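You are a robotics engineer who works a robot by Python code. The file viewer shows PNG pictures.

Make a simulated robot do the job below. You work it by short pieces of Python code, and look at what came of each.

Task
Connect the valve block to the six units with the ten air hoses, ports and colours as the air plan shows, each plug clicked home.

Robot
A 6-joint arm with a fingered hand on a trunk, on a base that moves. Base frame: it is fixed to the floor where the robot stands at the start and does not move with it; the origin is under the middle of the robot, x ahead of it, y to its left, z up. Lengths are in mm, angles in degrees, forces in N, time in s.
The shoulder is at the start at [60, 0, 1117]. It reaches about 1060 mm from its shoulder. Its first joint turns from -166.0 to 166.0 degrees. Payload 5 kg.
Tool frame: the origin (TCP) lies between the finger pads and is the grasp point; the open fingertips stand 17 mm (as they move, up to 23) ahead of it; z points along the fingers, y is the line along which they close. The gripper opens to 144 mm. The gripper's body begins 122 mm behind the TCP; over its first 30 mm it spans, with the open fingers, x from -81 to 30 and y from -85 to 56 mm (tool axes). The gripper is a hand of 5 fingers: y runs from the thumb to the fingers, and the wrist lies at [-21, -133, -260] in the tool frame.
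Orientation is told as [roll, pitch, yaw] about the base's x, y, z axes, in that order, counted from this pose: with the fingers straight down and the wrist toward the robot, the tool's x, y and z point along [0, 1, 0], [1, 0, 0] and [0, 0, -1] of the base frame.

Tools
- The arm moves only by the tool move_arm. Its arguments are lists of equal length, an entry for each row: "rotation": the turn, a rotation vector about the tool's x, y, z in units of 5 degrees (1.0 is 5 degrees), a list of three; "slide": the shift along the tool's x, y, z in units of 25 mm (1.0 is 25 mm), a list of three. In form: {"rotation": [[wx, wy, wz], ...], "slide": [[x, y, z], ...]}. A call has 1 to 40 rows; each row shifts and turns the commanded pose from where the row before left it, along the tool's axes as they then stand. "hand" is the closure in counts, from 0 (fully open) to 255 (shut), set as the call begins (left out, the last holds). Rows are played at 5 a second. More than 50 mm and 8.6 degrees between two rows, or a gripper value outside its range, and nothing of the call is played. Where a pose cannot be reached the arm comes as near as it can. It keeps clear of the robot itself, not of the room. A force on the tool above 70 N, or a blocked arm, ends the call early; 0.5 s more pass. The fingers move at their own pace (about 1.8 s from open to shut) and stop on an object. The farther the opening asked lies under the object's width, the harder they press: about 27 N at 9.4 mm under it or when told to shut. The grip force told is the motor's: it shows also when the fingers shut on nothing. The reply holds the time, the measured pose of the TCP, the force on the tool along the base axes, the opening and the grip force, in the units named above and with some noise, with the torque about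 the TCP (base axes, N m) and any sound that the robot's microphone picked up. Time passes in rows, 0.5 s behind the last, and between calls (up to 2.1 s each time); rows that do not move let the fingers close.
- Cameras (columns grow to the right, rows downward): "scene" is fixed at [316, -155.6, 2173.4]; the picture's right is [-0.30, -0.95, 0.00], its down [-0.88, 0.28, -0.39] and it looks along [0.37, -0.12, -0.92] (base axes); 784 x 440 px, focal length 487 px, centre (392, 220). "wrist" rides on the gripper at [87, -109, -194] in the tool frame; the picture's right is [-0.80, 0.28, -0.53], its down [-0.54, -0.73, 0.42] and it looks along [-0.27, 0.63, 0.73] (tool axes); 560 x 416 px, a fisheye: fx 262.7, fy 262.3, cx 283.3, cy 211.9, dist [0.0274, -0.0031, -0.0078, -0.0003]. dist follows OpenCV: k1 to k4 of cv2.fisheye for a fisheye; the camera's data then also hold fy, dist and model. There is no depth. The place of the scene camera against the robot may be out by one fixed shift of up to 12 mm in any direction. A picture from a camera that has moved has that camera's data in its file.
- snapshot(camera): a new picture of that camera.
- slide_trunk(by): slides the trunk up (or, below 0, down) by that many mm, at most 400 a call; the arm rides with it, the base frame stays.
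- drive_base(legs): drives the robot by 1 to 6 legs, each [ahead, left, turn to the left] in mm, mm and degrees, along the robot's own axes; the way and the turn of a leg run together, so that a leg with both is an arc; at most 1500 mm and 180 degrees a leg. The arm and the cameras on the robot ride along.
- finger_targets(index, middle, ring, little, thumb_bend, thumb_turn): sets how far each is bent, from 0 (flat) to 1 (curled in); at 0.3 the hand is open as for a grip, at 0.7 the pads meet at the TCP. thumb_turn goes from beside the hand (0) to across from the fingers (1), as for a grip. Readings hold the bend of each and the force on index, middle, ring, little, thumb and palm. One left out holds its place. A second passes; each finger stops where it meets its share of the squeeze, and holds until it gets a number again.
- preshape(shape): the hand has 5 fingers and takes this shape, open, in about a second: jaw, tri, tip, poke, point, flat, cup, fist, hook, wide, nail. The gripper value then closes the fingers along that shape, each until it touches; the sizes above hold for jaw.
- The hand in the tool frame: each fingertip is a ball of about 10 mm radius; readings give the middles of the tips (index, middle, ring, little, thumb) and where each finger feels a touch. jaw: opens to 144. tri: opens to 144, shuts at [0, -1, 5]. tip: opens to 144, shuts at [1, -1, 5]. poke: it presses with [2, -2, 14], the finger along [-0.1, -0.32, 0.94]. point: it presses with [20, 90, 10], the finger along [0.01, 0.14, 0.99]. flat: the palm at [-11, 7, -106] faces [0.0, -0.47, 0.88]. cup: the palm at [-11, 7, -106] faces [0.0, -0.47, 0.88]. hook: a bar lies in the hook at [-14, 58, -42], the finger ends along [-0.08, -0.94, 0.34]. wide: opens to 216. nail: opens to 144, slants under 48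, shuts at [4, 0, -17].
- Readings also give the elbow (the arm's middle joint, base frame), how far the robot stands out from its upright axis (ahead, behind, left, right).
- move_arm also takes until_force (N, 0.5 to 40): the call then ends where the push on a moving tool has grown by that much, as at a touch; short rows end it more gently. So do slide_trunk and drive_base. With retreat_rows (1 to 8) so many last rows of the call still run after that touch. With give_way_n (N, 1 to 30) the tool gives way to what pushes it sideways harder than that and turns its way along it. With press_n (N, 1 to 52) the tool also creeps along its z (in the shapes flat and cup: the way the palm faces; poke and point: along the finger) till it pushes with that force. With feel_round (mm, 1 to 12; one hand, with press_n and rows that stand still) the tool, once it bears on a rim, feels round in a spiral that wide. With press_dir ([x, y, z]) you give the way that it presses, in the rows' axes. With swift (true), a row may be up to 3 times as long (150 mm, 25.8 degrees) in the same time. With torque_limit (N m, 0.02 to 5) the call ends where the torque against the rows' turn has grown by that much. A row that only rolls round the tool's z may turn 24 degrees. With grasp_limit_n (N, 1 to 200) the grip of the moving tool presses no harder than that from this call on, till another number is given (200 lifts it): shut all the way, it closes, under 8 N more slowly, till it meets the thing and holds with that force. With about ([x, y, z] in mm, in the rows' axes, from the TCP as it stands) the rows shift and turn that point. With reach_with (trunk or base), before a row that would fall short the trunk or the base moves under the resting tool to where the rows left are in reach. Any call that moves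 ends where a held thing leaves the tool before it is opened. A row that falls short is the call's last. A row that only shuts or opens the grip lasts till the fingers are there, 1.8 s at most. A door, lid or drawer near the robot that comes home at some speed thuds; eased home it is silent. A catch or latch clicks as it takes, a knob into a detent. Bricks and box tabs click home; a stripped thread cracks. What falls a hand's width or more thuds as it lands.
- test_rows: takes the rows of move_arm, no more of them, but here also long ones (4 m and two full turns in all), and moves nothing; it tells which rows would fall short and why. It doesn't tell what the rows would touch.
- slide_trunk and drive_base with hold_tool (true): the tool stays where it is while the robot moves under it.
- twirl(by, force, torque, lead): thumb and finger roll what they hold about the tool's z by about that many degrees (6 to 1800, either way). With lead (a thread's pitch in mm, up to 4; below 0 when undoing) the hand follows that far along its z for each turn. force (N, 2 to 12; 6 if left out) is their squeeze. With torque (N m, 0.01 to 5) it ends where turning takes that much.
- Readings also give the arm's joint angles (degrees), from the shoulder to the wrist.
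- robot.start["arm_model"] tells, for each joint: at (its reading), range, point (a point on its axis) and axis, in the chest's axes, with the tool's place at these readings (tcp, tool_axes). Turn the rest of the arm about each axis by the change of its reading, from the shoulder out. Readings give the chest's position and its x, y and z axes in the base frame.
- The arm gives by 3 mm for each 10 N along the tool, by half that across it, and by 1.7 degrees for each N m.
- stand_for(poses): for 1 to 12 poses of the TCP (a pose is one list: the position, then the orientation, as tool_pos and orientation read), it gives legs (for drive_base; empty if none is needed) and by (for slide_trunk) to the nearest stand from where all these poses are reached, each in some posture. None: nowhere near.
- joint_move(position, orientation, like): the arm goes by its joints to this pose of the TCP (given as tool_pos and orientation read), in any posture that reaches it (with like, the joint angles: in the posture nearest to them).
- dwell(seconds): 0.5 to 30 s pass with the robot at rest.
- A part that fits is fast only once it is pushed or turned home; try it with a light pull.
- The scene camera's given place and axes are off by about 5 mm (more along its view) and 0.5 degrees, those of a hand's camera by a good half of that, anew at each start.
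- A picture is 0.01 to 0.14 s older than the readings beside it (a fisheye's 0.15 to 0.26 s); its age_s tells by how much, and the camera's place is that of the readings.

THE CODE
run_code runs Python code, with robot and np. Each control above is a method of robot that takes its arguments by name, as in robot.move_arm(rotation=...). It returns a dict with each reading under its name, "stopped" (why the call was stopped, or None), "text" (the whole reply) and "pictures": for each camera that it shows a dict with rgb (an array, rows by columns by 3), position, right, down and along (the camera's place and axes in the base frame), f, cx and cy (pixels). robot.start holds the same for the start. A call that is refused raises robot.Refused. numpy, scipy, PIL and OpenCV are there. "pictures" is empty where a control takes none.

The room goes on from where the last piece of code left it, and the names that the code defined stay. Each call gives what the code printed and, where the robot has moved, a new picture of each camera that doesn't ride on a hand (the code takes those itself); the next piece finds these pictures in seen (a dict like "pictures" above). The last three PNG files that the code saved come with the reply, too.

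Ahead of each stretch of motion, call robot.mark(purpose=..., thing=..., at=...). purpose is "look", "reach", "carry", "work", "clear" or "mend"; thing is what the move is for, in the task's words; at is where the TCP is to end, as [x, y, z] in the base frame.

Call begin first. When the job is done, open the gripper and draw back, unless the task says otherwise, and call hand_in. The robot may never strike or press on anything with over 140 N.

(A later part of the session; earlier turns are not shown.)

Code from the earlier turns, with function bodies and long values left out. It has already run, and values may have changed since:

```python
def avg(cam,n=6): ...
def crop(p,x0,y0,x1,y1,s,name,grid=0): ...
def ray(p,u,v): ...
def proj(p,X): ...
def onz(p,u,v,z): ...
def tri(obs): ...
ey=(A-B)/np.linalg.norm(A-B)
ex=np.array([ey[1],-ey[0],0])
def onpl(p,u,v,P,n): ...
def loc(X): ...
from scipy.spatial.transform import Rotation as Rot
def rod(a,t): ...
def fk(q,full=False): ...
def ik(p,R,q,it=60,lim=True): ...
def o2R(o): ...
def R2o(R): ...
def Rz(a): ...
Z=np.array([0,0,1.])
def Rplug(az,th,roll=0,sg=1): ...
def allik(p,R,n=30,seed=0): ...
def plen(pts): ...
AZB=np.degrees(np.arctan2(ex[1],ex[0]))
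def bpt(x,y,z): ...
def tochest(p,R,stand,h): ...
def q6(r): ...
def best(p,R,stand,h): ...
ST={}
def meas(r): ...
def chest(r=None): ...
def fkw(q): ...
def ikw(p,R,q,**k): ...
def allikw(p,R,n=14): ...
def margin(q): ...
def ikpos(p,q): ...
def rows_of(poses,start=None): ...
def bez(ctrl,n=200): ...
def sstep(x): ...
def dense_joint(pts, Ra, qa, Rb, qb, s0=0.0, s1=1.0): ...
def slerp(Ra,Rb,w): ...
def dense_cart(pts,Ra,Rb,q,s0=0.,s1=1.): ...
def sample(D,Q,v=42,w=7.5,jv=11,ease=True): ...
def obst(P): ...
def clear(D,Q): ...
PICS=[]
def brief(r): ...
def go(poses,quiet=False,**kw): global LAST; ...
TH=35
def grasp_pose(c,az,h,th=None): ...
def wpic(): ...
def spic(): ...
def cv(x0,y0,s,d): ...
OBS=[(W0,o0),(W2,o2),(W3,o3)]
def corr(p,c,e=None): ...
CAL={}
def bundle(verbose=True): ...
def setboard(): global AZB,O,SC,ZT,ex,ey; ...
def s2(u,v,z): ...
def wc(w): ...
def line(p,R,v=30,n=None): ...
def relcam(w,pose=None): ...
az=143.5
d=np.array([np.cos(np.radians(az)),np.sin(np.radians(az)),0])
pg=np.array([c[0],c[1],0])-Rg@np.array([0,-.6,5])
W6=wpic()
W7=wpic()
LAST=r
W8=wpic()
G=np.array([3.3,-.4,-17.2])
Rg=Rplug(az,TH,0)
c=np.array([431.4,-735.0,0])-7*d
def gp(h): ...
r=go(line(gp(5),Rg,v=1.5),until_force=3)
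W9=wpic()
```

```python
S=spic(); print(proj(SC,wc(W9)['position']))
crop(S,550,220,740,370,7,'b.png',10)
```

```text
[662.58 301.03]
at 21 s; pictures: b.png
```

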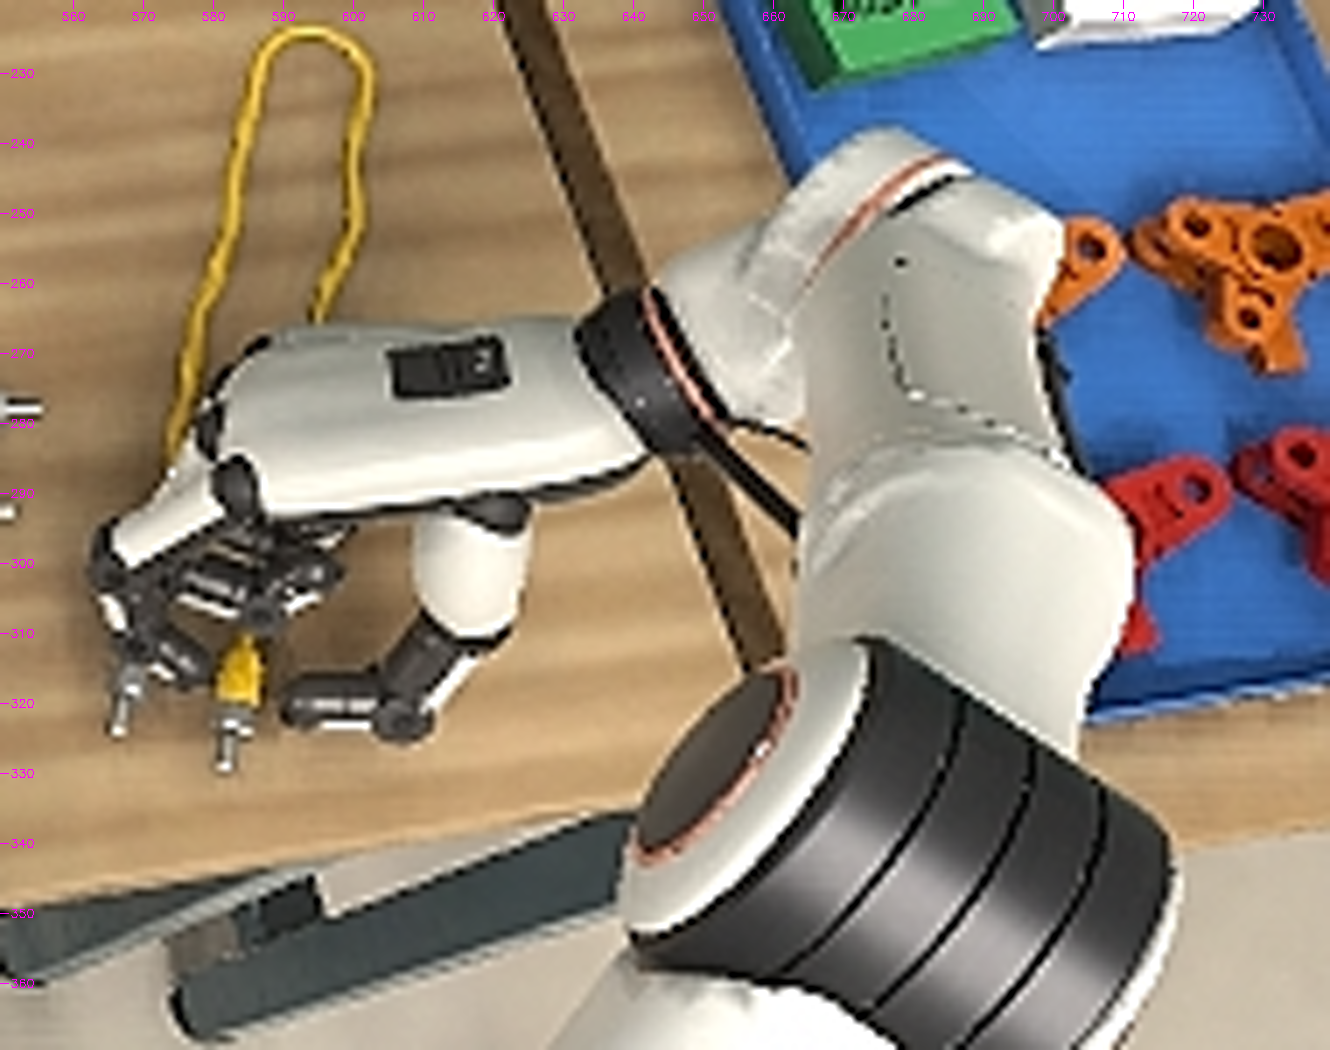

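```python
p0=ST['p'].copy()
r=go([(p0+Rg[:,1]*1.5,Rg),(p0+Rg[:,1]*3-Z*1,Rg),(p0+Rg[:,1]*4-Z*2,Rg)],hand=178); print(r['fingertips'])
W10=wpic(); crop(W10,210,190,350,330,7,'a.png',10)
r=go([(gp(20),Rg)],hand=208); print(r['fingertips'])
r=go(line(gp(5),Rg,v=1.5),until_force=3)
print(r['fingertips'],r['finger forces'], (ST['p']+ST['R']@G))
W11=wpic(); crop(W11,210,190,350,330,7,'b.png',10)
```

```text
t 22.0 stop None p [433.4, -732.6, 826.2] F [-2.9, -2.3, 7.5] w 44.3 0.1 q [55, 55, 79, -10, 109, -142] tr 1117.2 {'touch': [[-4.2, 45.6, -13.3], None, None, None, None], "joints allow a turn about the tool's z of": [250.0, -20.0]}
   meas-cmd [-2.58 -2.52  0.2 ] [0.1 0.3 0.4]
[[2.4, 33.8, -17.6], [-11.7, -6.1, -67.5], [-34.2, -9.9, -78.7], [-51.3, -11.1, -87.7], [2.6, -32.8, -17.8]]
t 22.7 stop None p [429.7, -738.4, 825.0] F [-0.9, -1.9, 4.9] w 32.7 0.5 q [56, 56, 79, -11, 109, -143] tr 1117.2 {'touch': [[-3.6, 44.7, -20.2], None, None, None, None], "joints allow a turn about the tool's z of": [250.0, -20.0]}
   meas-cmd [-1.81 -3.82 -0.02] [-0.04  0.28  0.3 ]
[[4.4, 23.9, -17.3], [-11.7, -6.1, -67.5], [-34.2, -9.9, -78.7], [-51.3, -11.1, -87.7], [2.6, -26.5, -17.6]]
t 24.0 stop stopped in row 2: the force on the tool changed by as much as was asked; the commanded pose now lies on the row's line, as far along as the tool got p [429.4, -738.5, 826.6] F [-1.1, -1.7, 3.9] w 26.2 0.1 q [56, 56, 79, -11, 110, -143] tr 1117.1 {'touch': [[-3.6, 43.4, -13.7], None, None, None, None], "joints allow a turn about the tool's z of": [250.0, -20.0], 'stopped in row 2': "the force on the tool changed by as much as was asked; the commanded pose now lies on the row's line, as far along as the tool got"}
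   meas-cmd [-2.11 -3.92 16.58] [0.12 0.16 0.3 ]
[[2.7, 25.4, -15.6], [-11.7, -6.1, -67.5], [-35.1, -9.6, -77.6], [-51.3, -11.1, -87.7], [2.8, -24.3, -18.3]] [3.4, 0.1, 0.1, 0.1, 0.0, 0.0] [ 434.99 -743.09  842.56]
at 24 s; pictures: scene, a.png, b.png
```

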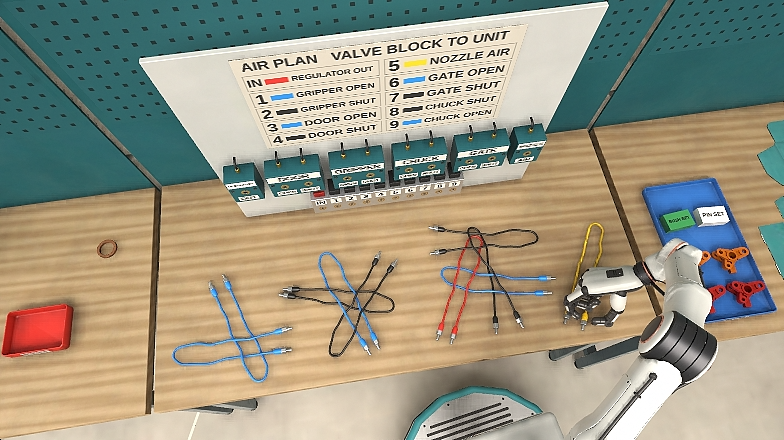

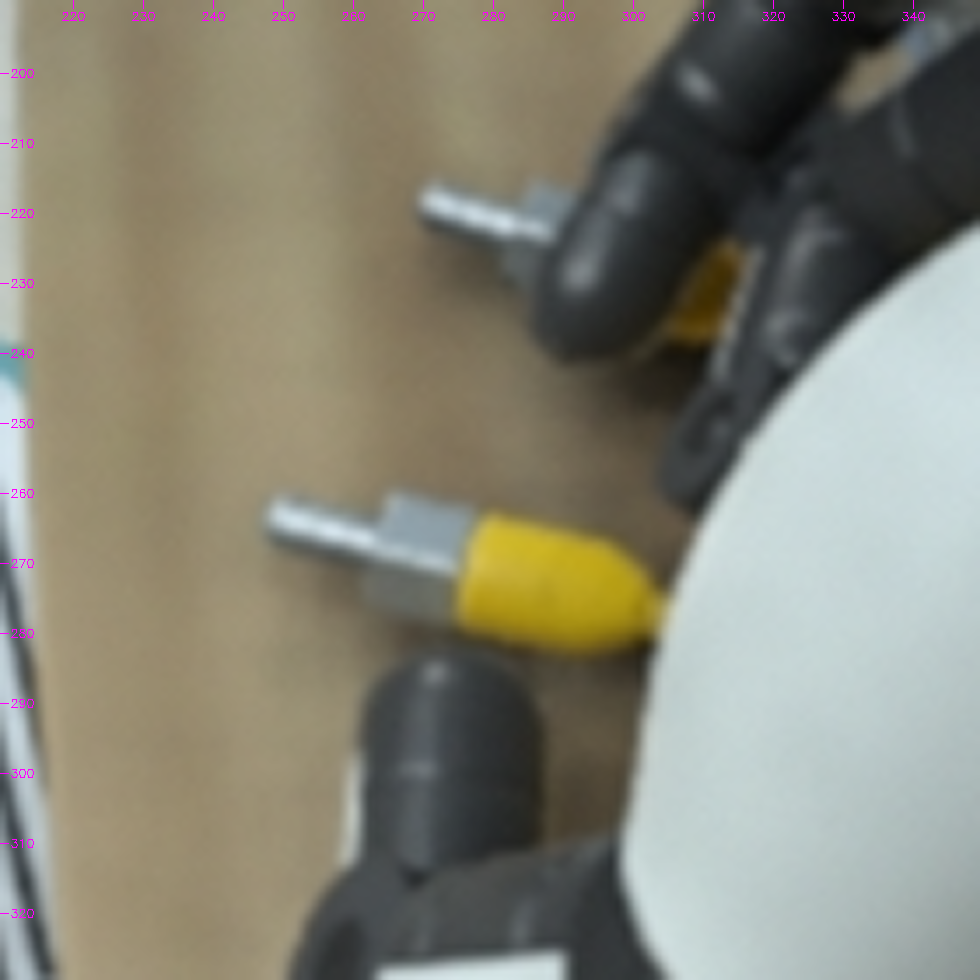

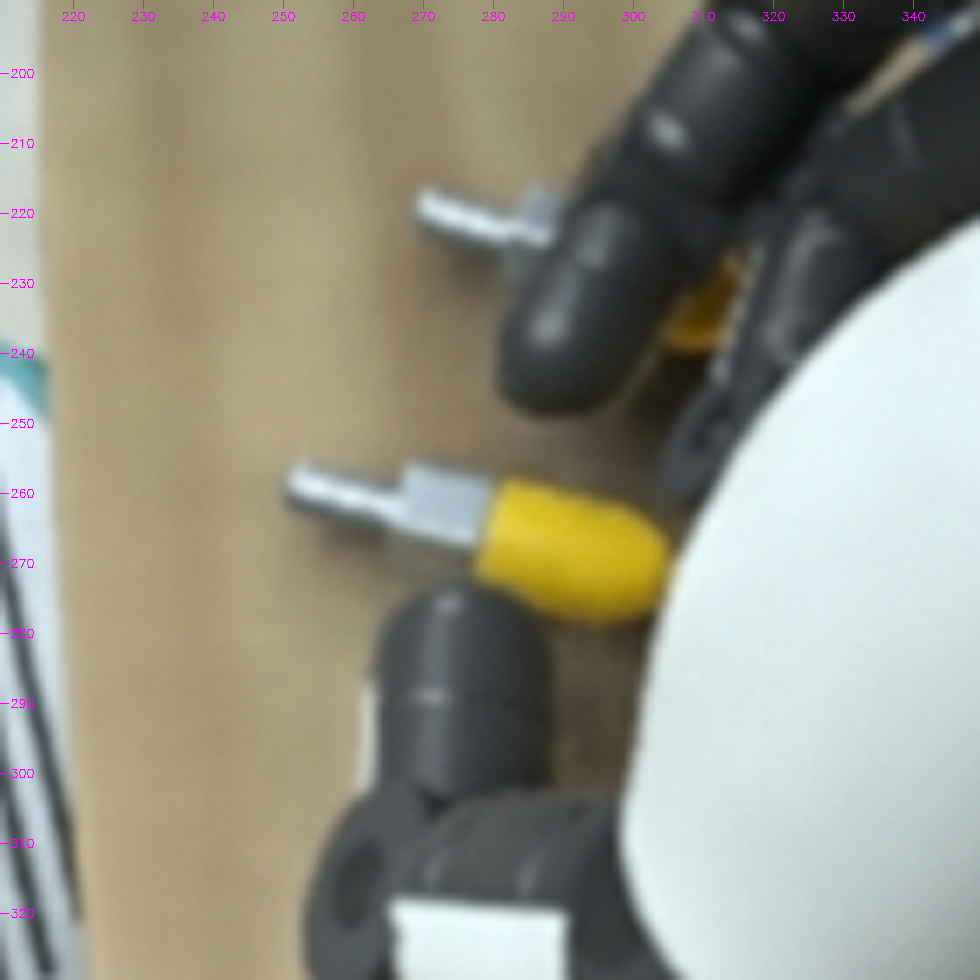

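```python
p0=ST['p'].copy(); Y=Rg[:,1]
r=go([(p0-Y*a-Z*b,Rg) for a,b in [(6,0),(13,2),(20,4.5),(24,6)]]); print(r['fingertips'],r['finger forces'])
p0=ST['p'].copy()
r=go(line(p0-Z*10-Y*3,Rg,v=1.3),until_force=3)
print(r['fingertips'],r['finger forces'], (ST['p']+ST['R']@G))
W11=wpic(); crop(W11,210,190,350,330,7,'b.png',10)
```

```text
t 25.0 stop None p [415.1, -756.1, 820.0] F [-0.1, -0.9, 0.3] w 26.5 0.1 q [58, 57, 77, -13, 110, -144] tr 1117.1 {"joints allow a turn about the tool's z of": [250.0, -20.0]}
   meas-cmd [-0.02  1.69 -0.6 ] [-0.26  0.32 -0.  ]
[[3.2, 23.4, -16.9], [-11.7, -6.1, -67.5], [-35.1, -9.6, -77.6], [-51.3, -12.2, -86.8], [2.8, -24.3, -18.3]] [0.1, 0.1, 0.0, 0.0, 0.0, 0.0]
t 26.3 stop stopped in row 4: the force on the tool changed by as much as was asked; the commanded pose now lies on the row's line, as far along as the tool got p [416.2, -755.9, 818.0] F [-0.5, 0.0, 1.3] w 27.0 0.0 q [58, 57, 77, -13, 110, -144] tr 1117.1 {"joints allow a turn about the tool's z of": [250.0, -20.0], 'stopped in row 4': "the force on the tool changed by as much as was asked; the commanded pose now lies on the row's line, as far along as the tool got"}
   meas-cmd [2.86 4.3  7.4 ] [-0.44  0.08 -0.1 ]
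[[3.2, 23.4, -16.9], [-11.7, -6.1, -67.5], [-35.1, -9.6, -77.6], [-51.9, -11.9, -88.2], [2.8, -24.3, -18.3]] [0.0, 0.0, 0.1, 0.0, 0.0, 0.0] [ 421.73 -760.37  834.01]
at 26 s; pictures: scene, b.png
```

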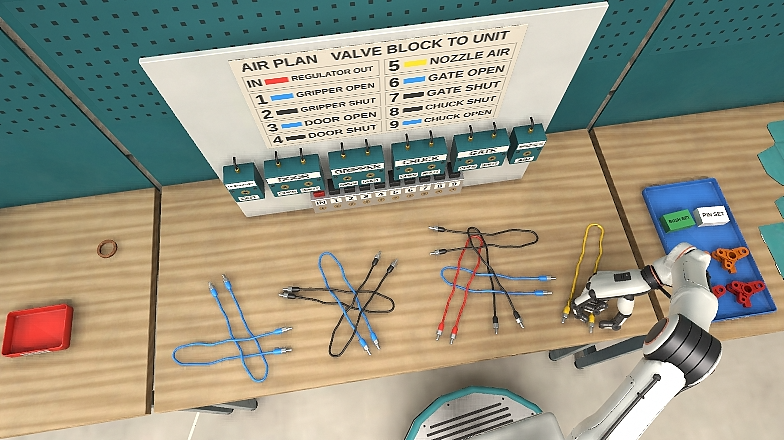

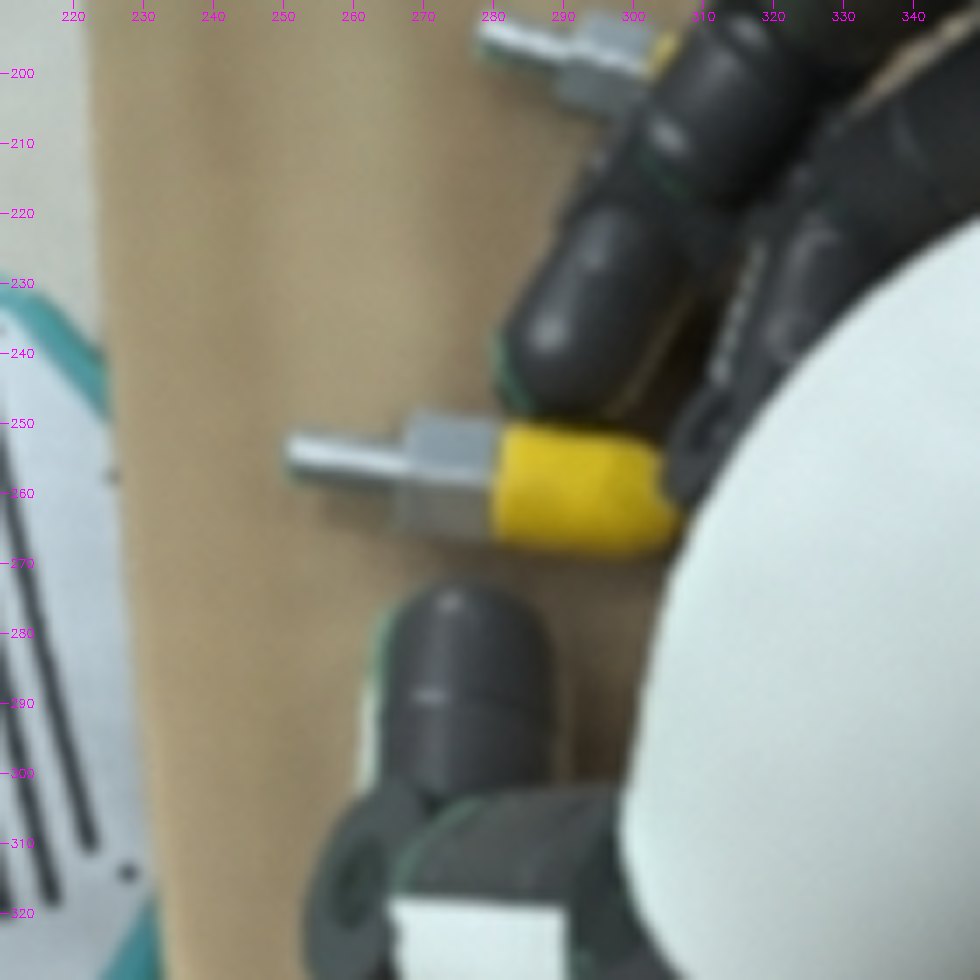

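```python
dn=(ST['R'].T@(-Z)).round(4).tolist()
r=go([(ST['p'],ST['R'])]*2,press_n=3,press_dir=dn); print(r['fingertips'],r['finger forces'], (ST['p']+ST['R']@G))
r=go([(ST['p'],ST['R'])]*5,press_n=3,press_dir=dn,hand=255); print(r['fingertips'],r['finger forces'], (ST['p']+ST['R']@G))
W12=wpic(); crop(W12,230,210,330,310,9,'b.png',10)
```

```text
t 26.9 stop None p [416.3, -755.8, 817.7] F [0.3, 0.4, 2.4] w 25.7 0.0 q [58, 57, 77, -12, 110, -144] tr 1117.2 {'mean force': [-0.24, -0.17, 1.98], "joints allow a turn about the tool's z of": [250.0, -20.0]}
   meas-cmd [ 0.1  0.1 -0.3] [0. 0. 0.]
[[3.5, 24.0, -14.1], [-11.7, -6.1, -67.5], [-35.1, -9.6, -77.6], [-51.9, -11.9, -88.2], [2.8, -24.3, -18.3]] [0.1, 0.1, 0.0, 0.0, 0.0, 0.0] [ 421.83 -760.27  833.71]
t 29.2 stop None p [416.5, -756.8, 817.9] F [-0.3, -0.2, 3.4] w 6.2 26.7 q [58, 57, 77, -13, 110, -144] tr 1117.2 {'mean force': [0.29, 0.01, 3.74], 'touch': [[5.9, 4.8, -9.3], None, None, None, [5.9, -11.0, -8.1]], "joints allow a turn about the tool's z of": [250.0, -20.0]}
   meas-cmd [ 0.2 -1.   0.2] [-0.16  0.12  0.  ]
[[5.1, 10.9, -15.6], [-11.4, -3.5, -82.8], [-36.3, -6.8, -91.7], [-51.9, -7.7, -100.1], [4.1, -18.3, -17.3]] [25.3, 0.0, 0.1, 0.0, 23.4, 0.0] [ 422.07 -761.22  833.91]
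at 29 s; pictures: scene, b.png
```

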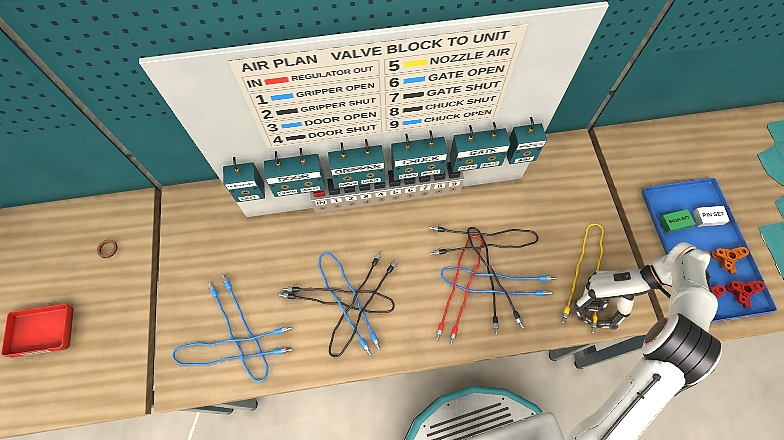

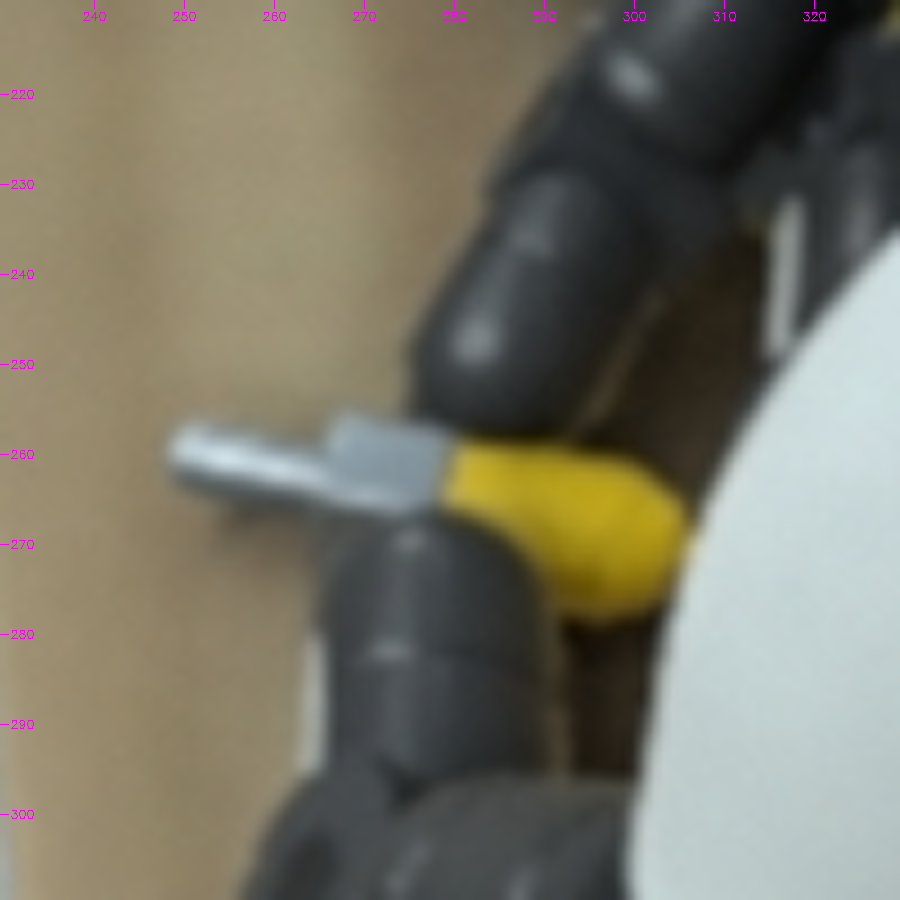

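```python
robot.mark(purpose='carry',thing='yellow hose plug',at=(CAL['P']['NOZ']-20*ex).round().tolist())
p0=ST['p'].copy(); R0_=ST['R'].copy()
r=go([(p0+Z*h,R0_) for h in (6,14,28,48,65)]); print(r['fingertips'],r['finger forces'])
W13=wpic(); crop(W13,230,210,330,310,9,'b.png',10)
crop(spic(),560,250,660,350,9,'c.png',10)
```

```text
t 30.7 stop None p [416.9, -755.1, 882.3] F [0.1, 1.0, 0.2] w 5.4 11.7 q [58, 50, 78, -16, 116, -145] tr 1117.1 {'touch': [[2.7, 4.4, -7.8], None, None, None, [2.1, -10.8, -7.3]], "joints allow a turn about the tool's z of": [240.0, -20.0]}
   meas-cmd [ 0.4  1.7 -0.6] [0. 0. 0.]
[[5.3, 10.5, -14.9], [-11.9, -3.1, -83.5], [-36.4, -6.4, -92.8], [-52.7, -7.6, -100.2], [4.1, -18.3, -17.3]] [13.2, 0.1, 0.0, 0.0, 12.1, 0.0]
at 31 s; pictures: scene, b.png, c.png
```

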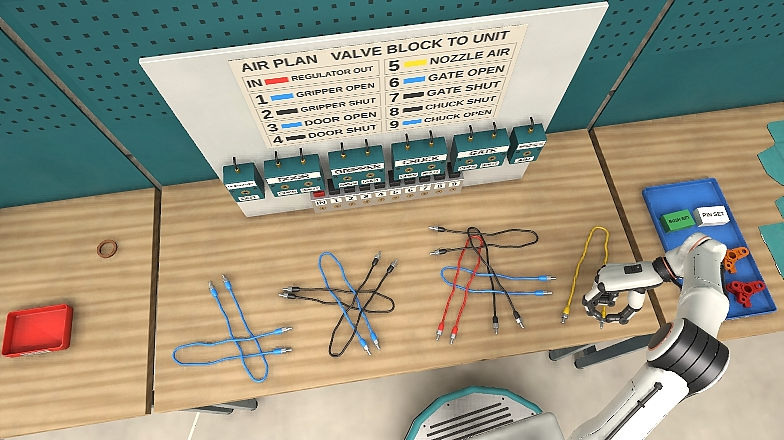

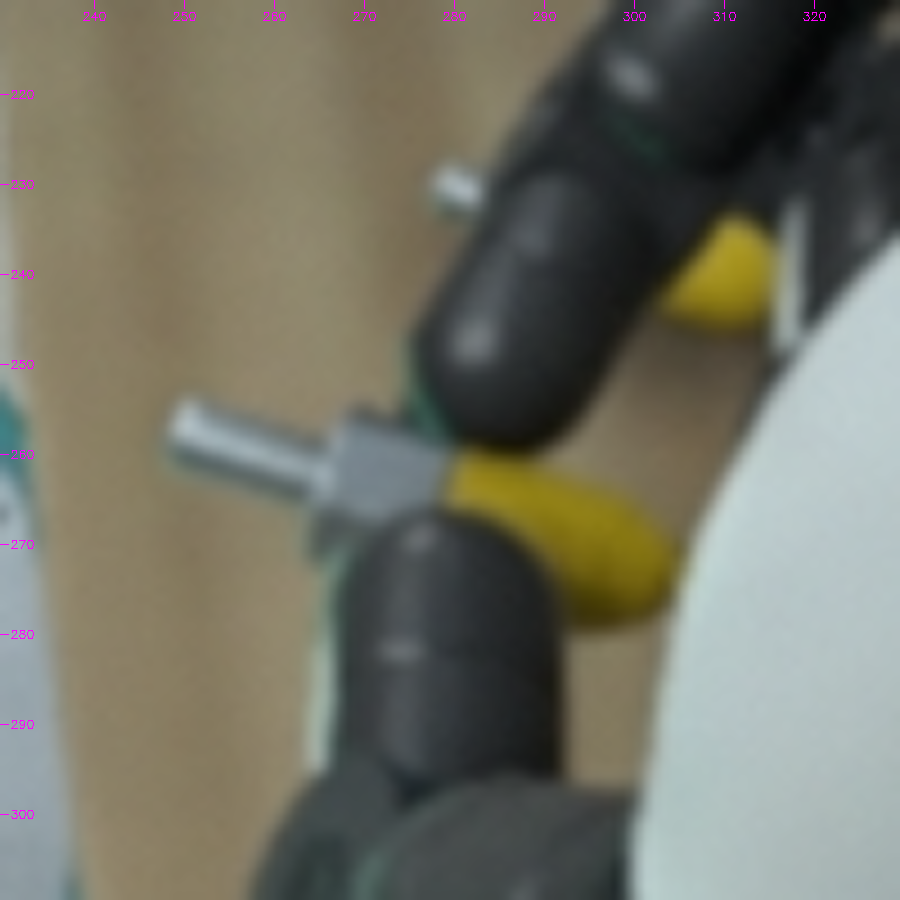

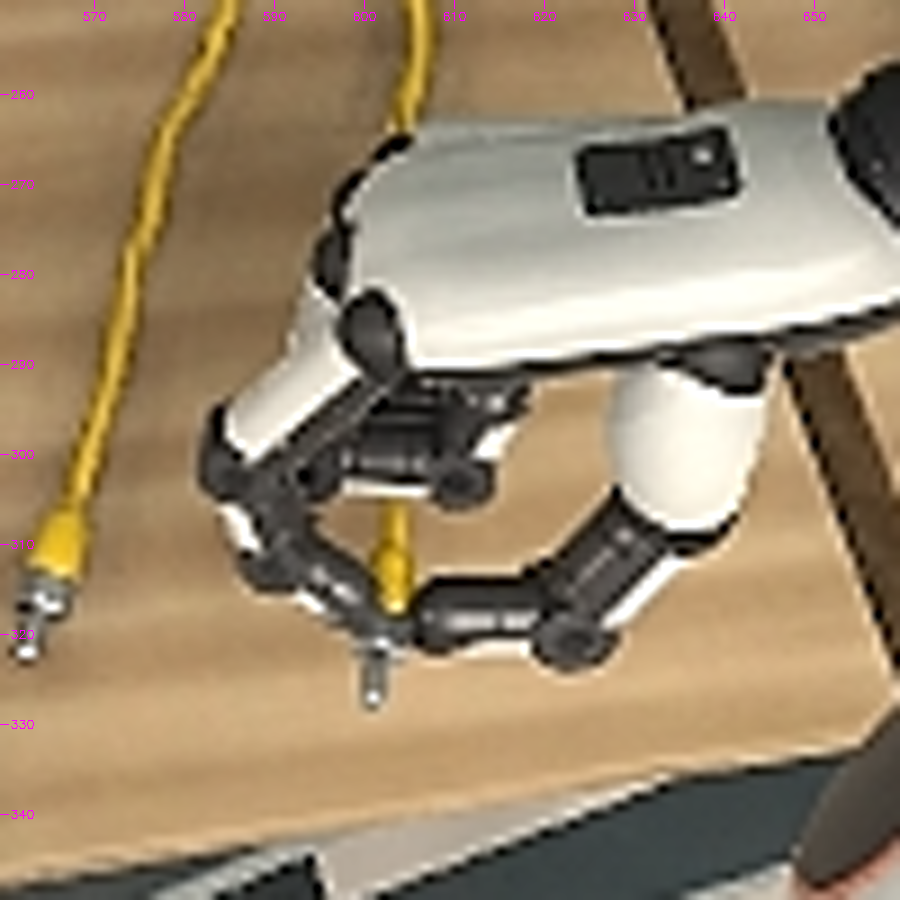

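```python
def toolcam():
    rel=[relcam(w) for w in PICS]
    p=np.mean([a for a,b in rel],0); M=Rot.from_matrix([Rot.from_matrix(b).as_matrix() for a,b in rel]).mean().as_matrix()
    c=dict(PICS[0]); c.update(position=p,right=M[:,0],down=M[:,1],along=M[:,2]); return c,np.std([a for a,b in rel],0)
TC0,sd=toolcam(); TC=corr(TC0,CAL['cw']); print(TC0['position'],sd,TC['position'])
for w in PICS: print(relcam(w)[0].round(1),end=' ')
print()
Yv=np.array([0,1.,0])
for nm,pts in [('W12',[(247.7,259.3),(264.5,262.5),(278.5,265),(306,270.5)]),('W13',[(248.3,256.5),(264.5,262),(278.5,265.5),(305,273)])]:
    P=np.array([onpl(TC,*p,Yv*-3.2,Yv) for p in pts]); d=P[0]-P[-1]; print(nm,P.round(1).tolist(),np.degrees(np.arctan2(d[2],d[0])),np.linalg.norm(P-P[0],axis=1))
print(proj(TC,np.array(LAST['fingertips'])[[0,4]]),proj(TC,[[2.7,4.4,-7.8],[2.1,-10.8,-7.3]]))
```

```text
[  88.43 -108.13 -193.29] [0.86 0.7  0.95] [  86.44 -107.29 -192.33]
[  88.2 -108.6 -193.7] [  90.2 -108.  -192.8] [  88.1 -108.2 -192. ] [  88.3 -108.1 -191.4] [  87.7 -107.1 -193.6] [  88.  -107.1 -193.4] [  87.1 -108.9 -193.9] [  90.  -108.4 -194.3] [  88.2 -108.4 -193.6] [  88.9 -109.1 -193.3] [  88.5 -107.  -192.5] [  87.9 -108.7 -195. ] 
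W12 [[28.0, -3.2, 7.9], [16.2, -3.2, -3.0], [7.0, -3.2, -11.7], [-11.3, -3.2, -27.0]] 41.576495247322406 [ 0.   16.   28.76 52.56]
W13 [[30.0, -3.2, 2.8], [16.7, -3.2, -3.7], [6.5, -3.2, -11.0], [-13.5, -3.2, -22.8]] 30.45942785415242 [ 0.   14.8  27.25 50.48]
[[286.61 251.72]
 [279.47 280.43]] [[282.61 261.31]
 [277.75 276.55]]
at 31 s; pictures: none, as the robot has not moved
```

```python
def ins_pose(sock,back,tip,th,roll=0,dy=0,dz=0,yaw=0):
    R=Rplug(AZB+yaw,th,roll); X=CAL['P'][sock]-ex*back+ey*dy+Z*dz
    return X-R@np.array(tip),R
TIP=np.array([29.5,-3.2,4.5])
p1,R1=ins_pose('NOZ',45,TIP,30)
sols=allikw(p1,R1); print(np.round(sols),ST['q'])
pts=bez([ST['p'],ST['p']+[40,30,120],p1-ex*160+Z*0,p1])
for qb in sols:
    try:
        D,Q=dense_joint(pts,ST['R'],ST['q'],R1,qb,0.0,.92)
        ps=sample(D,Q); print(len(ps),clear(D,Q),min(margin(q) for q in Q)); print(np.c_[Q[::22].round(),[np.degrees(np.arcsin((R@[.87,0,.5])[2])) for p,R in D[::22]]])
        rot,sl=rows_of(ps[:40]); print(robot.test_rows(rotation=rot,slide=sl)['text'][:300])
    except Exception as e: print('fail',e)
try:
    D,Q=dense_cart(pts,ST['R'],R1,ST['q'],0,.92); ps=sample(D,Q); print(len(ps),clear(D,Q),min(margin(q) for q in Q)); print(Q[::15].round())
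except Exception as e: print('fail',e)
```

```text
[[ 11.  20.  98. -69.  53. 119.]
 [ 11.  20.  98. 139. -53. -33.]] [  57.5   50.4   78.4  -15.9  116.4 -145.3]
31 (61, 0, 8) 26.728205581097427
[[  58.     50.     78.    -16.    116.   -145.      4.93]
 [  51.     44.     80.    -20.    111.   -124.      8.22]
 [  43.     39.     82.    -26.    104.    -94.      3.74]
 [  35.     32.     85.    -34.     95.    -58.    -13.46]
 [  28.     25.     90.    -42.     85.    -18.    -36.38]
 [  22.     17.     98.    -50.     75.     22.    -47.72]
 [  16.     12.    104.    -58.     66.     59.    -36.73]
 [  13.     11.    108.    -65.     58.     92.    -18.42]
 [  12.     13.    107.    -70.     52.    116.     -3.41]
 [  11.     20.     99.    -69.     53.    119.      0.11]]
every row is in reach
fingertips at the last pose, as now bent (base frame): [[778.0, -687.0, 1073.0], [732.0, -666.0, 1125.0], [707.0, -659.0, 1121.0], [690.0, -654.0, 1118.0], [780.0, -658.0, 1074.0]]
25 (61, 0, 8) 10.574397822017858
[[  58.     50.     78.    -16.    116.   -145.      4.93]
 [  58.     38.     90.     -4.    103.   -136.     -3.19]
 [  59.     24.    104.     13.     84.   -123.    -12.48]
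 [  58.     10.    119.     34.     61.   -108.    -19.23]
 [  52.     -2.    131.     56.     37.    -91.    -19.94]
 [  40.     -7.    136.     79.     12.    -74.    -14.57]
 [  27.     -5.    133.    100.    -12.    -58.     -7.8 ]
 [  18.      2.    124.    119.    -32.    -44.     -3.13]
 [  12.     12.    111.    133.    -47.    -34.     -0.52]
 [  11.     20.     99.    138.    -53.    -33.      0.11]]
every row is in reach
fingertips at the last pose, as now bent (base frame): [[779.0, -687.0, 1073.0], [732.0, -666.0, 1125.0], [708.0, -659.0, 1121.0], [690.0, -654.0, 1118.0], [780.0, -658.0, 1074.0]]
34 (61, 0, 8) 16.946945616657842
[[  58.   50.   78.  -16.  116. -145.]
 [  59.   46.   82.  -10.  114. -139.]
 [  60.   41.   86.   -2.  109. -130.]
 [  61.   35.   92.    8.  101. -119.]
 [  62.   28.  100.   19.   90. -108.]
 [  61.   20.  109.   30.   77.  -95.]
 [  58.   12.  118.   42.   62.  -82.]
 [  53.    4.  125.   53.   45.  -66.]
 [  44.   -1.  130.   58.   25.  -43.]
 [  33.   -3.  129.    9.    9.   30.]
 [  23.    0.  125.  -60.   21.  107.]
 [  16.    6.  117.  -69.   37.  119.]
 [  12.   13.  108.  -71.   49.  122.]
 [  11.   19.  100.  -70.   52.  120.]]
at 31 s; pictures: scene
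```

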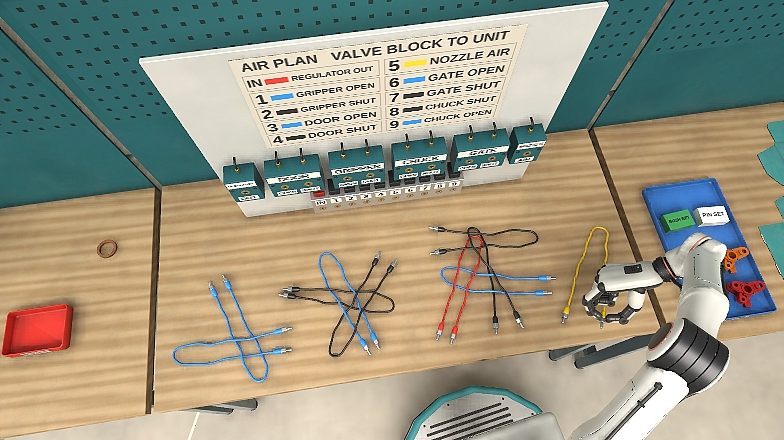

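```python
qb=[q for q in sols if q[4]<0][0]
D,Q=dense_joint(pts,ST['R'],ST['q'],R1,qb,0.0,.92)
r=go(sample(D,Q)); print(r['fingertips'],r['finger forces'])
W14=wpic(); crop(W14,0,0,560,416,2,'a.png'); crop(W14,170,200,330,330,7,'b.png',10)
```

```text
t 36.8 stop None p [785.0, -677.1, 1059.2] F [0.3, 0.6, -0.7] w 5.2 12.5 q [11, 20, 98, 138, -53, -33] tr 1117.3 {'touch': [[2.5, 4.2, -9.2], None, None, None, [1.9, -9.7, -9.6]], "joints allow a turn about the tool's z of": [20.0, -40.0]}
   meas-cmd [ 1.77  0.16 -0.74] [ 0.03  0.2  -0.12]
[[4.7, 10.3, -15.9], [-13.1, -2.8, -83.8], [-35.5, -6.1, -94.1], [-53.2, -8.4, -100.7], [5.0, -17.3, -17.1]] [11.9, 0.0, 0.0, 0.0, 13.2, 0.0]
at 38 s; pictures: scene, a.png, b.png
```

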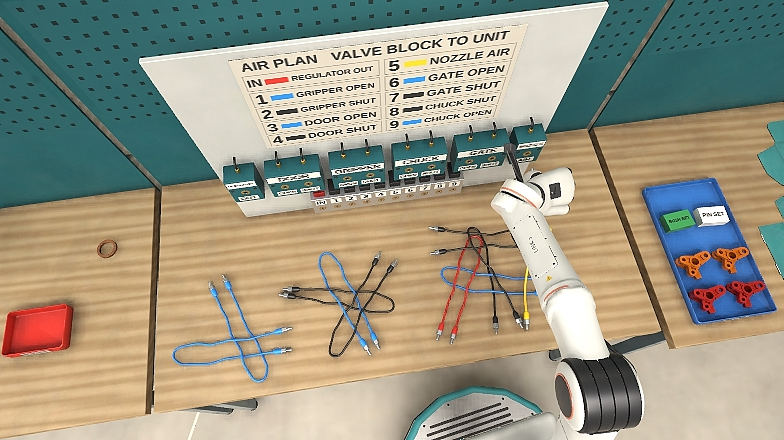

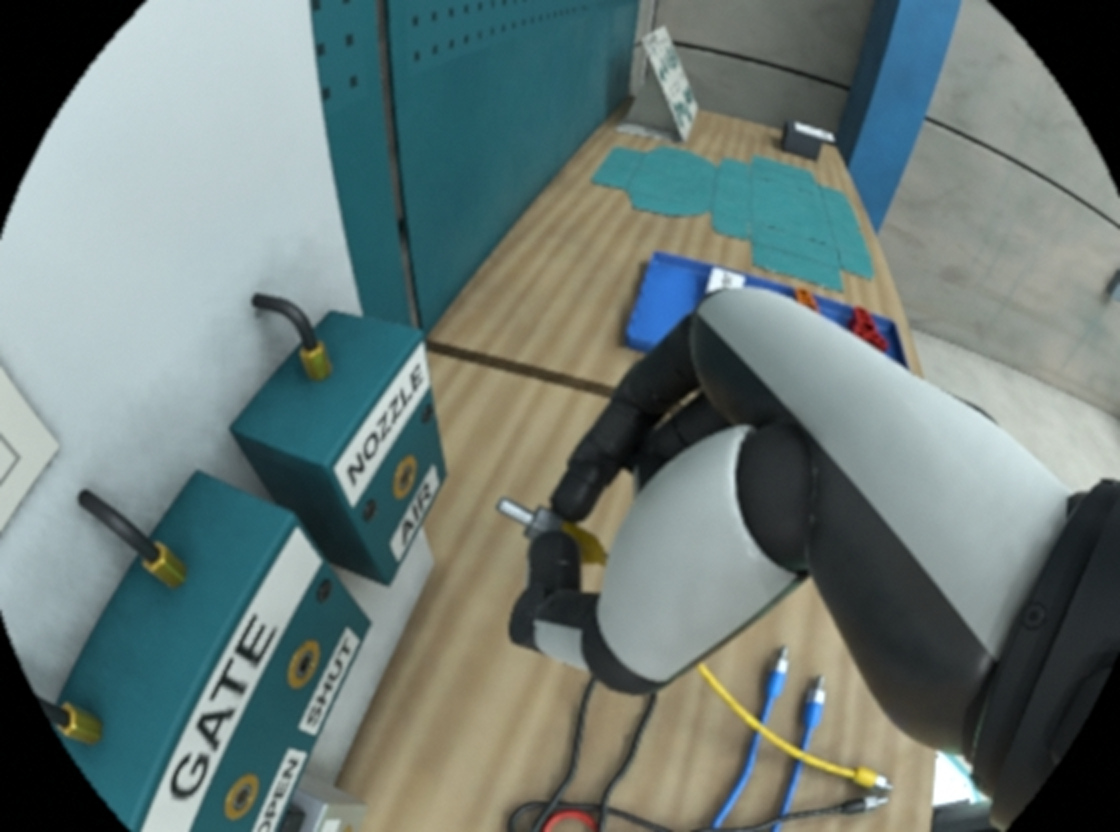

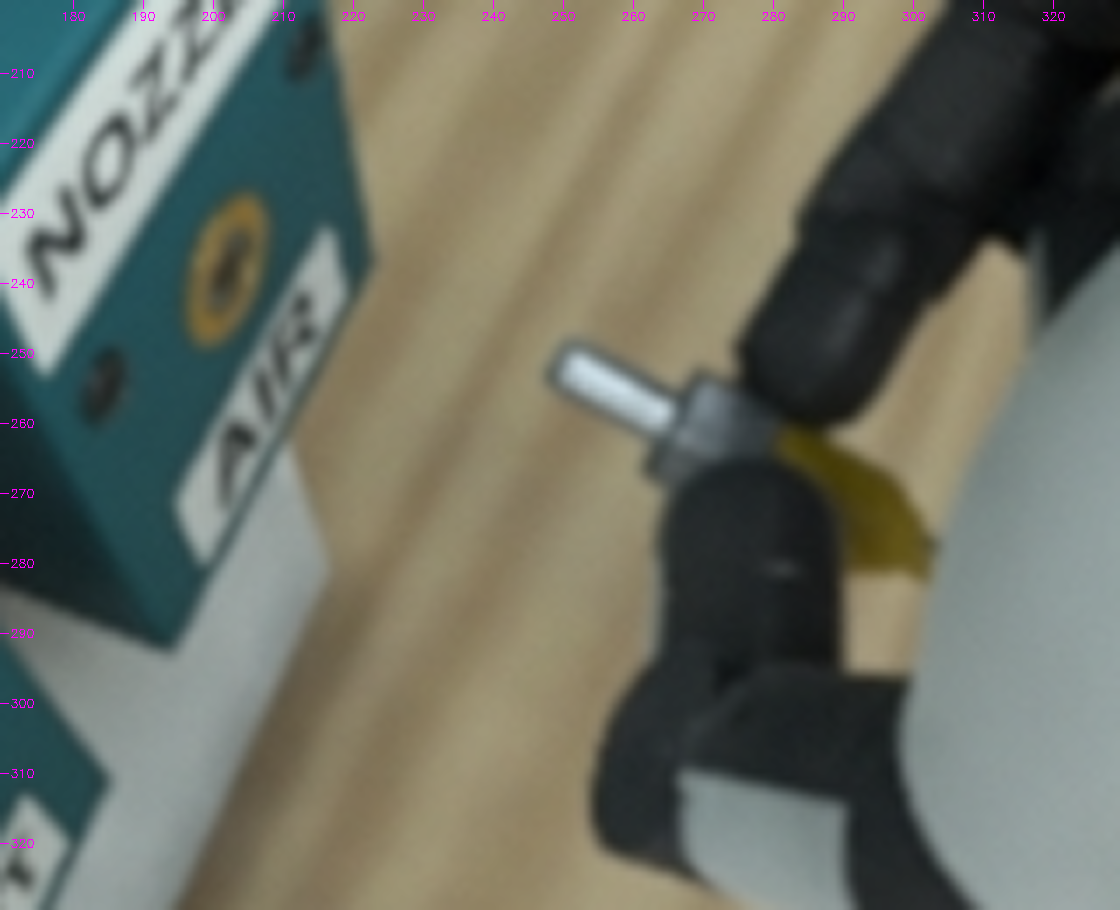

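```python
for nm,pts in [('W14',[(249.3,251.3),(265.8,260.3),(302.5,280)])]:
    P=np.array([onpl(TC,*p,Yv*-3.2,Yv) for p in pts]); d=P[0]-P[-1]; print(nm,P.round(1).tolist(),np.degrees(np.arctan2(d[2],d[0])),np.linalg.norm(P-P[0],axis=1))
c=wc(W14); print({k:proj(c,CAL['P'][k]).round(1) for k in('NOZ','GaS','GaO','br')})
crop(W14,100,290,220,416,8,'a.png',10)
crop(W14,235,235,315,295,14,'b.png',5)
crop(spic(),470,120,600,345,5,'c.png',10)
```

```text
W14 [[33.5, -3.2, -6.0], [17.5, -3.2, -7.4], [-20.3, -3.2, -10.4]] 4.6690833772458475 [ 0.   16.05 54.04]
{'NOZ': array([201. , 238.7]), 'GaS': array([150.3, 333.2]), 'GaO': array([119.4, 399.5]), 'br': array([216.2, 280.7])}
at 38 s; pictures: a.png, b.png, c.png
```

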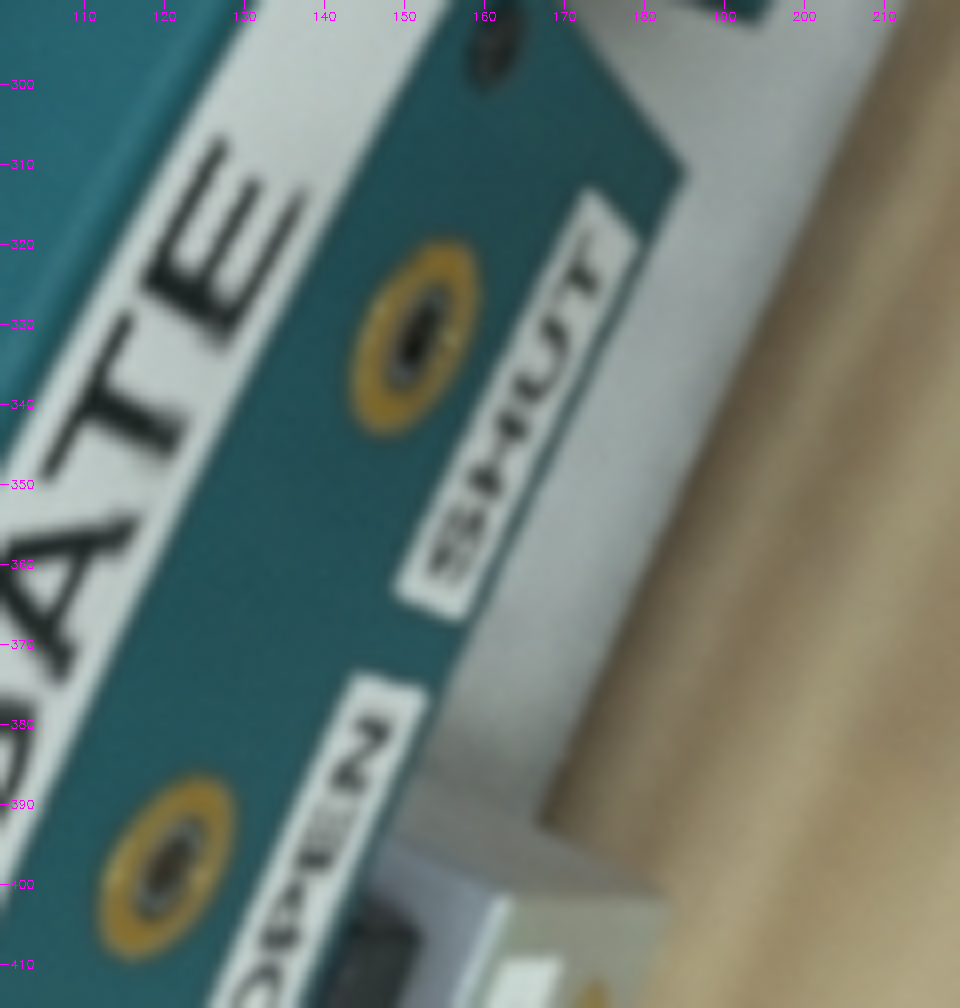

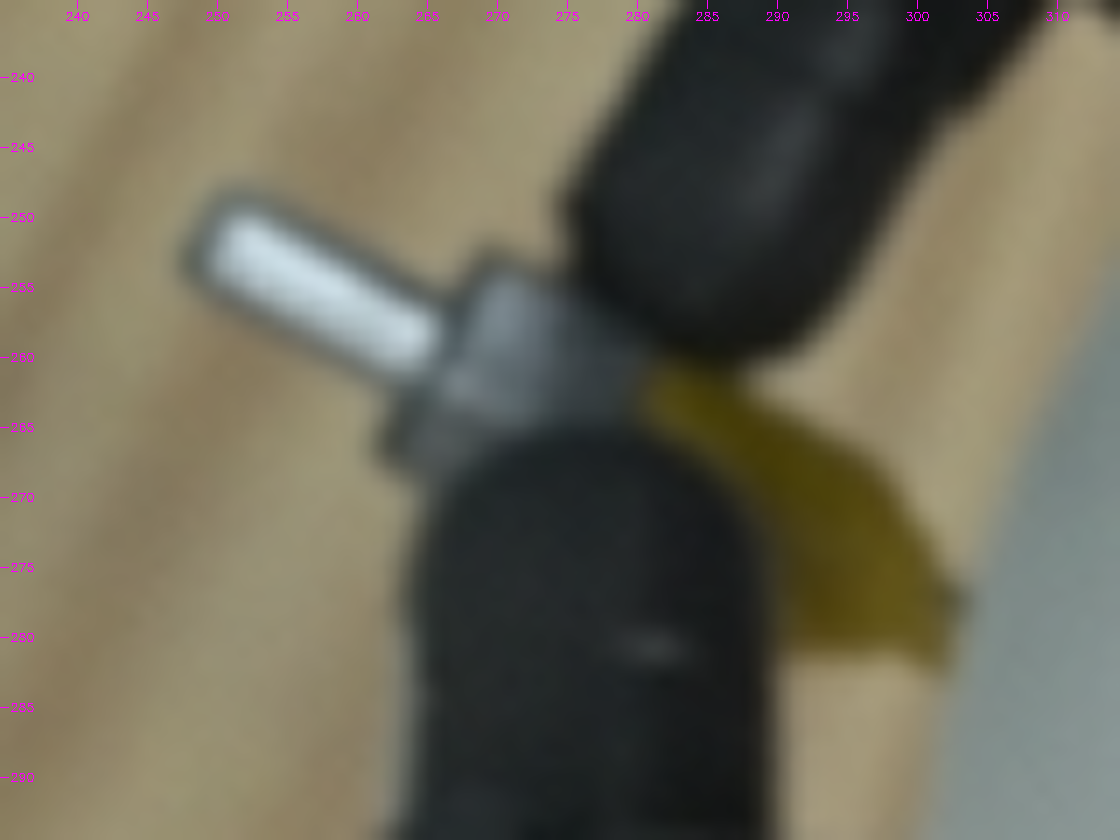

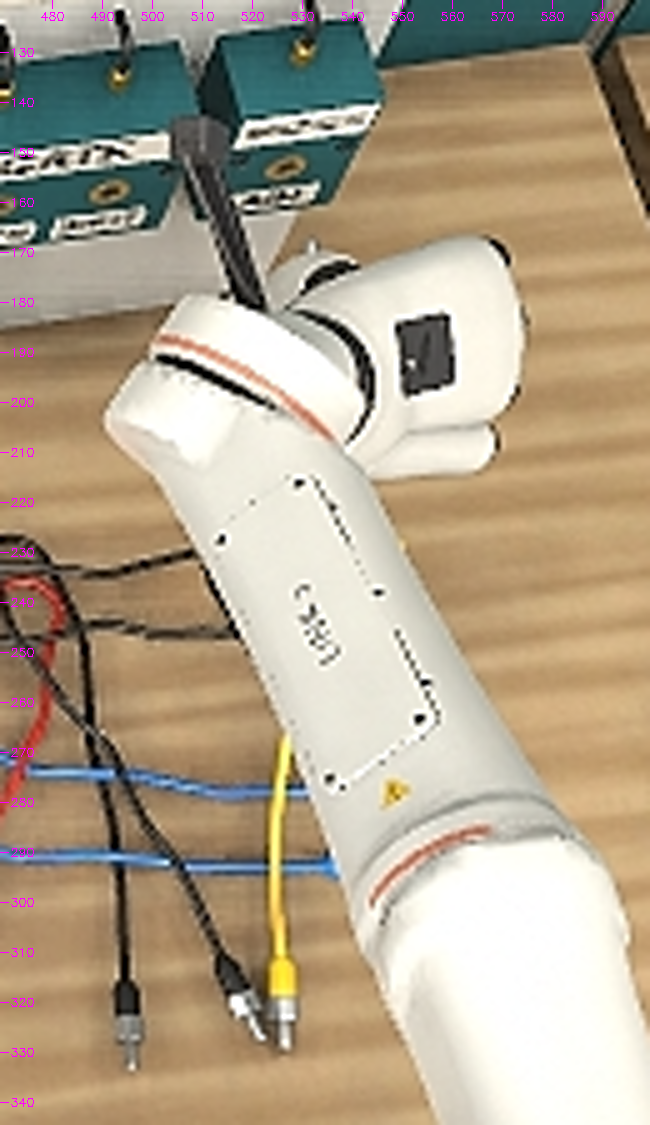

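```python
OBS.append((W14,dict(NOZ=(201.6,237.8),GaS=(151.4,331.6),GaO=(120.3,398),br=(216.3,281))))
EXTRA=[]
bundle(); setboard(); TC0,sd=toolcam(); TC=corr(TC0,CAL['cw'])
S=spic(); crop(S,515,145,555,185,20,'c.png',5)
p,R=meas(LAST); c=corr(W14,CAL['cw'],CAL['e'][-1])
X,e=tri([(c,249.3,251.3),(SC,532,167.8)]); print(X,e,R.T@(X-p))
TIP=np.array([33.5,-3.2,-6.0])
p1,R1=ins_pose('NOZ',15,TIP,13)
def arc(p1,R1,piv,v=20,w=5,n=None):
    a=ST['p']+ST['R']@piv; b=p1+R1@piv
    n=n or max(1,int(np.ceil(max(np.linalg.norm(b-a)/v,np.degrees(Rot.from_matrix(ST['R'].T@R1).magnitude())/w))))
    out=[]
    for i in range(n):
        u=(i+1)/n; R=slerp(ST['R'],R1,u); out.append((a+(b-a)*u-R@piv,R))
    return out
ps=arc(p1,R1,TIP); print(len(ps),p1-ST['p'])
r=go(ps); print(r['fingertips'],r['finger forces'])
W15=wpic(); crop(W15,205,215,315,305,10,'b.png',5)
S=spic(); crop(S,505,135,565,195,15,'a.png',5)
```

```text
0 rms 0.29 {'cross1': [0.1, -1.1], 'tC2a': [-1.0, 0.0]}
1 rms 0.41 {}
2 rms 0.22 {}
3 rms 0.32 {'tC2a': [0.1, 1.3]}
4 rms 0.15 {}
scene [-6.8  -7.31 -1.37  0.28 -0.28 -0.12] [3.78 4.24 3.47 0.18 0.15 0.15]
wrist [1.3  1.53 1.31 0.28 0.1  0.  ] [1.07 1.56 1.89 0.1  0.14 0.14]
board [ 911.46 -318.77   -8.68  821.98 1070.56  914.93    0.46    0.     42.13  365.64  235.5    75.47  -85.5  -245.94 -371.26   60.06  429.49 -430.55   51.78]
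sd [1.5  1.3  0.17 2.12 2.18 2.18 0.52 0.1  0.12 0.99 0.72 0.62 0.67 0.73 0.97 0.34 1.72 1.35 1.08]
[ 808.85 -679.48 1072.31] [array([-0. , -0.2]), array([-0.,  0.])] [27.28 -1.29  0.52]
4 [25.96 -4.69 -2.76]
t 39.3 stop None p [809.5, -681.2, 1053.4] F [0.6, 0.2, -0.3] w 4.5 12.4 q [11, 34, 73, 160, -76, -51] tr 1117.3 {'touch': [[1.1, 3.9, -9.5], None, None, None, [2.0, -10.1, -9.7]], "joints allow a turn about the tool's z of": [0.0, -60.0]}
   meas-cmd [ 0.31  0.76 -3.78] [-0.07  0.21  0.08]
[[4.7, 10.3, -15.9], [-12.0, -2.4, -84.3], [-35.8, -5.7, -94.2], [-53.2, -8.4, -100.7], [3.5, -17.1, -17.1]] [17.5, 0.0, 0.0, 0.0, 18.3, 0.0]
at 40 s; pictures: scene, c.png, b.png, a.png
```

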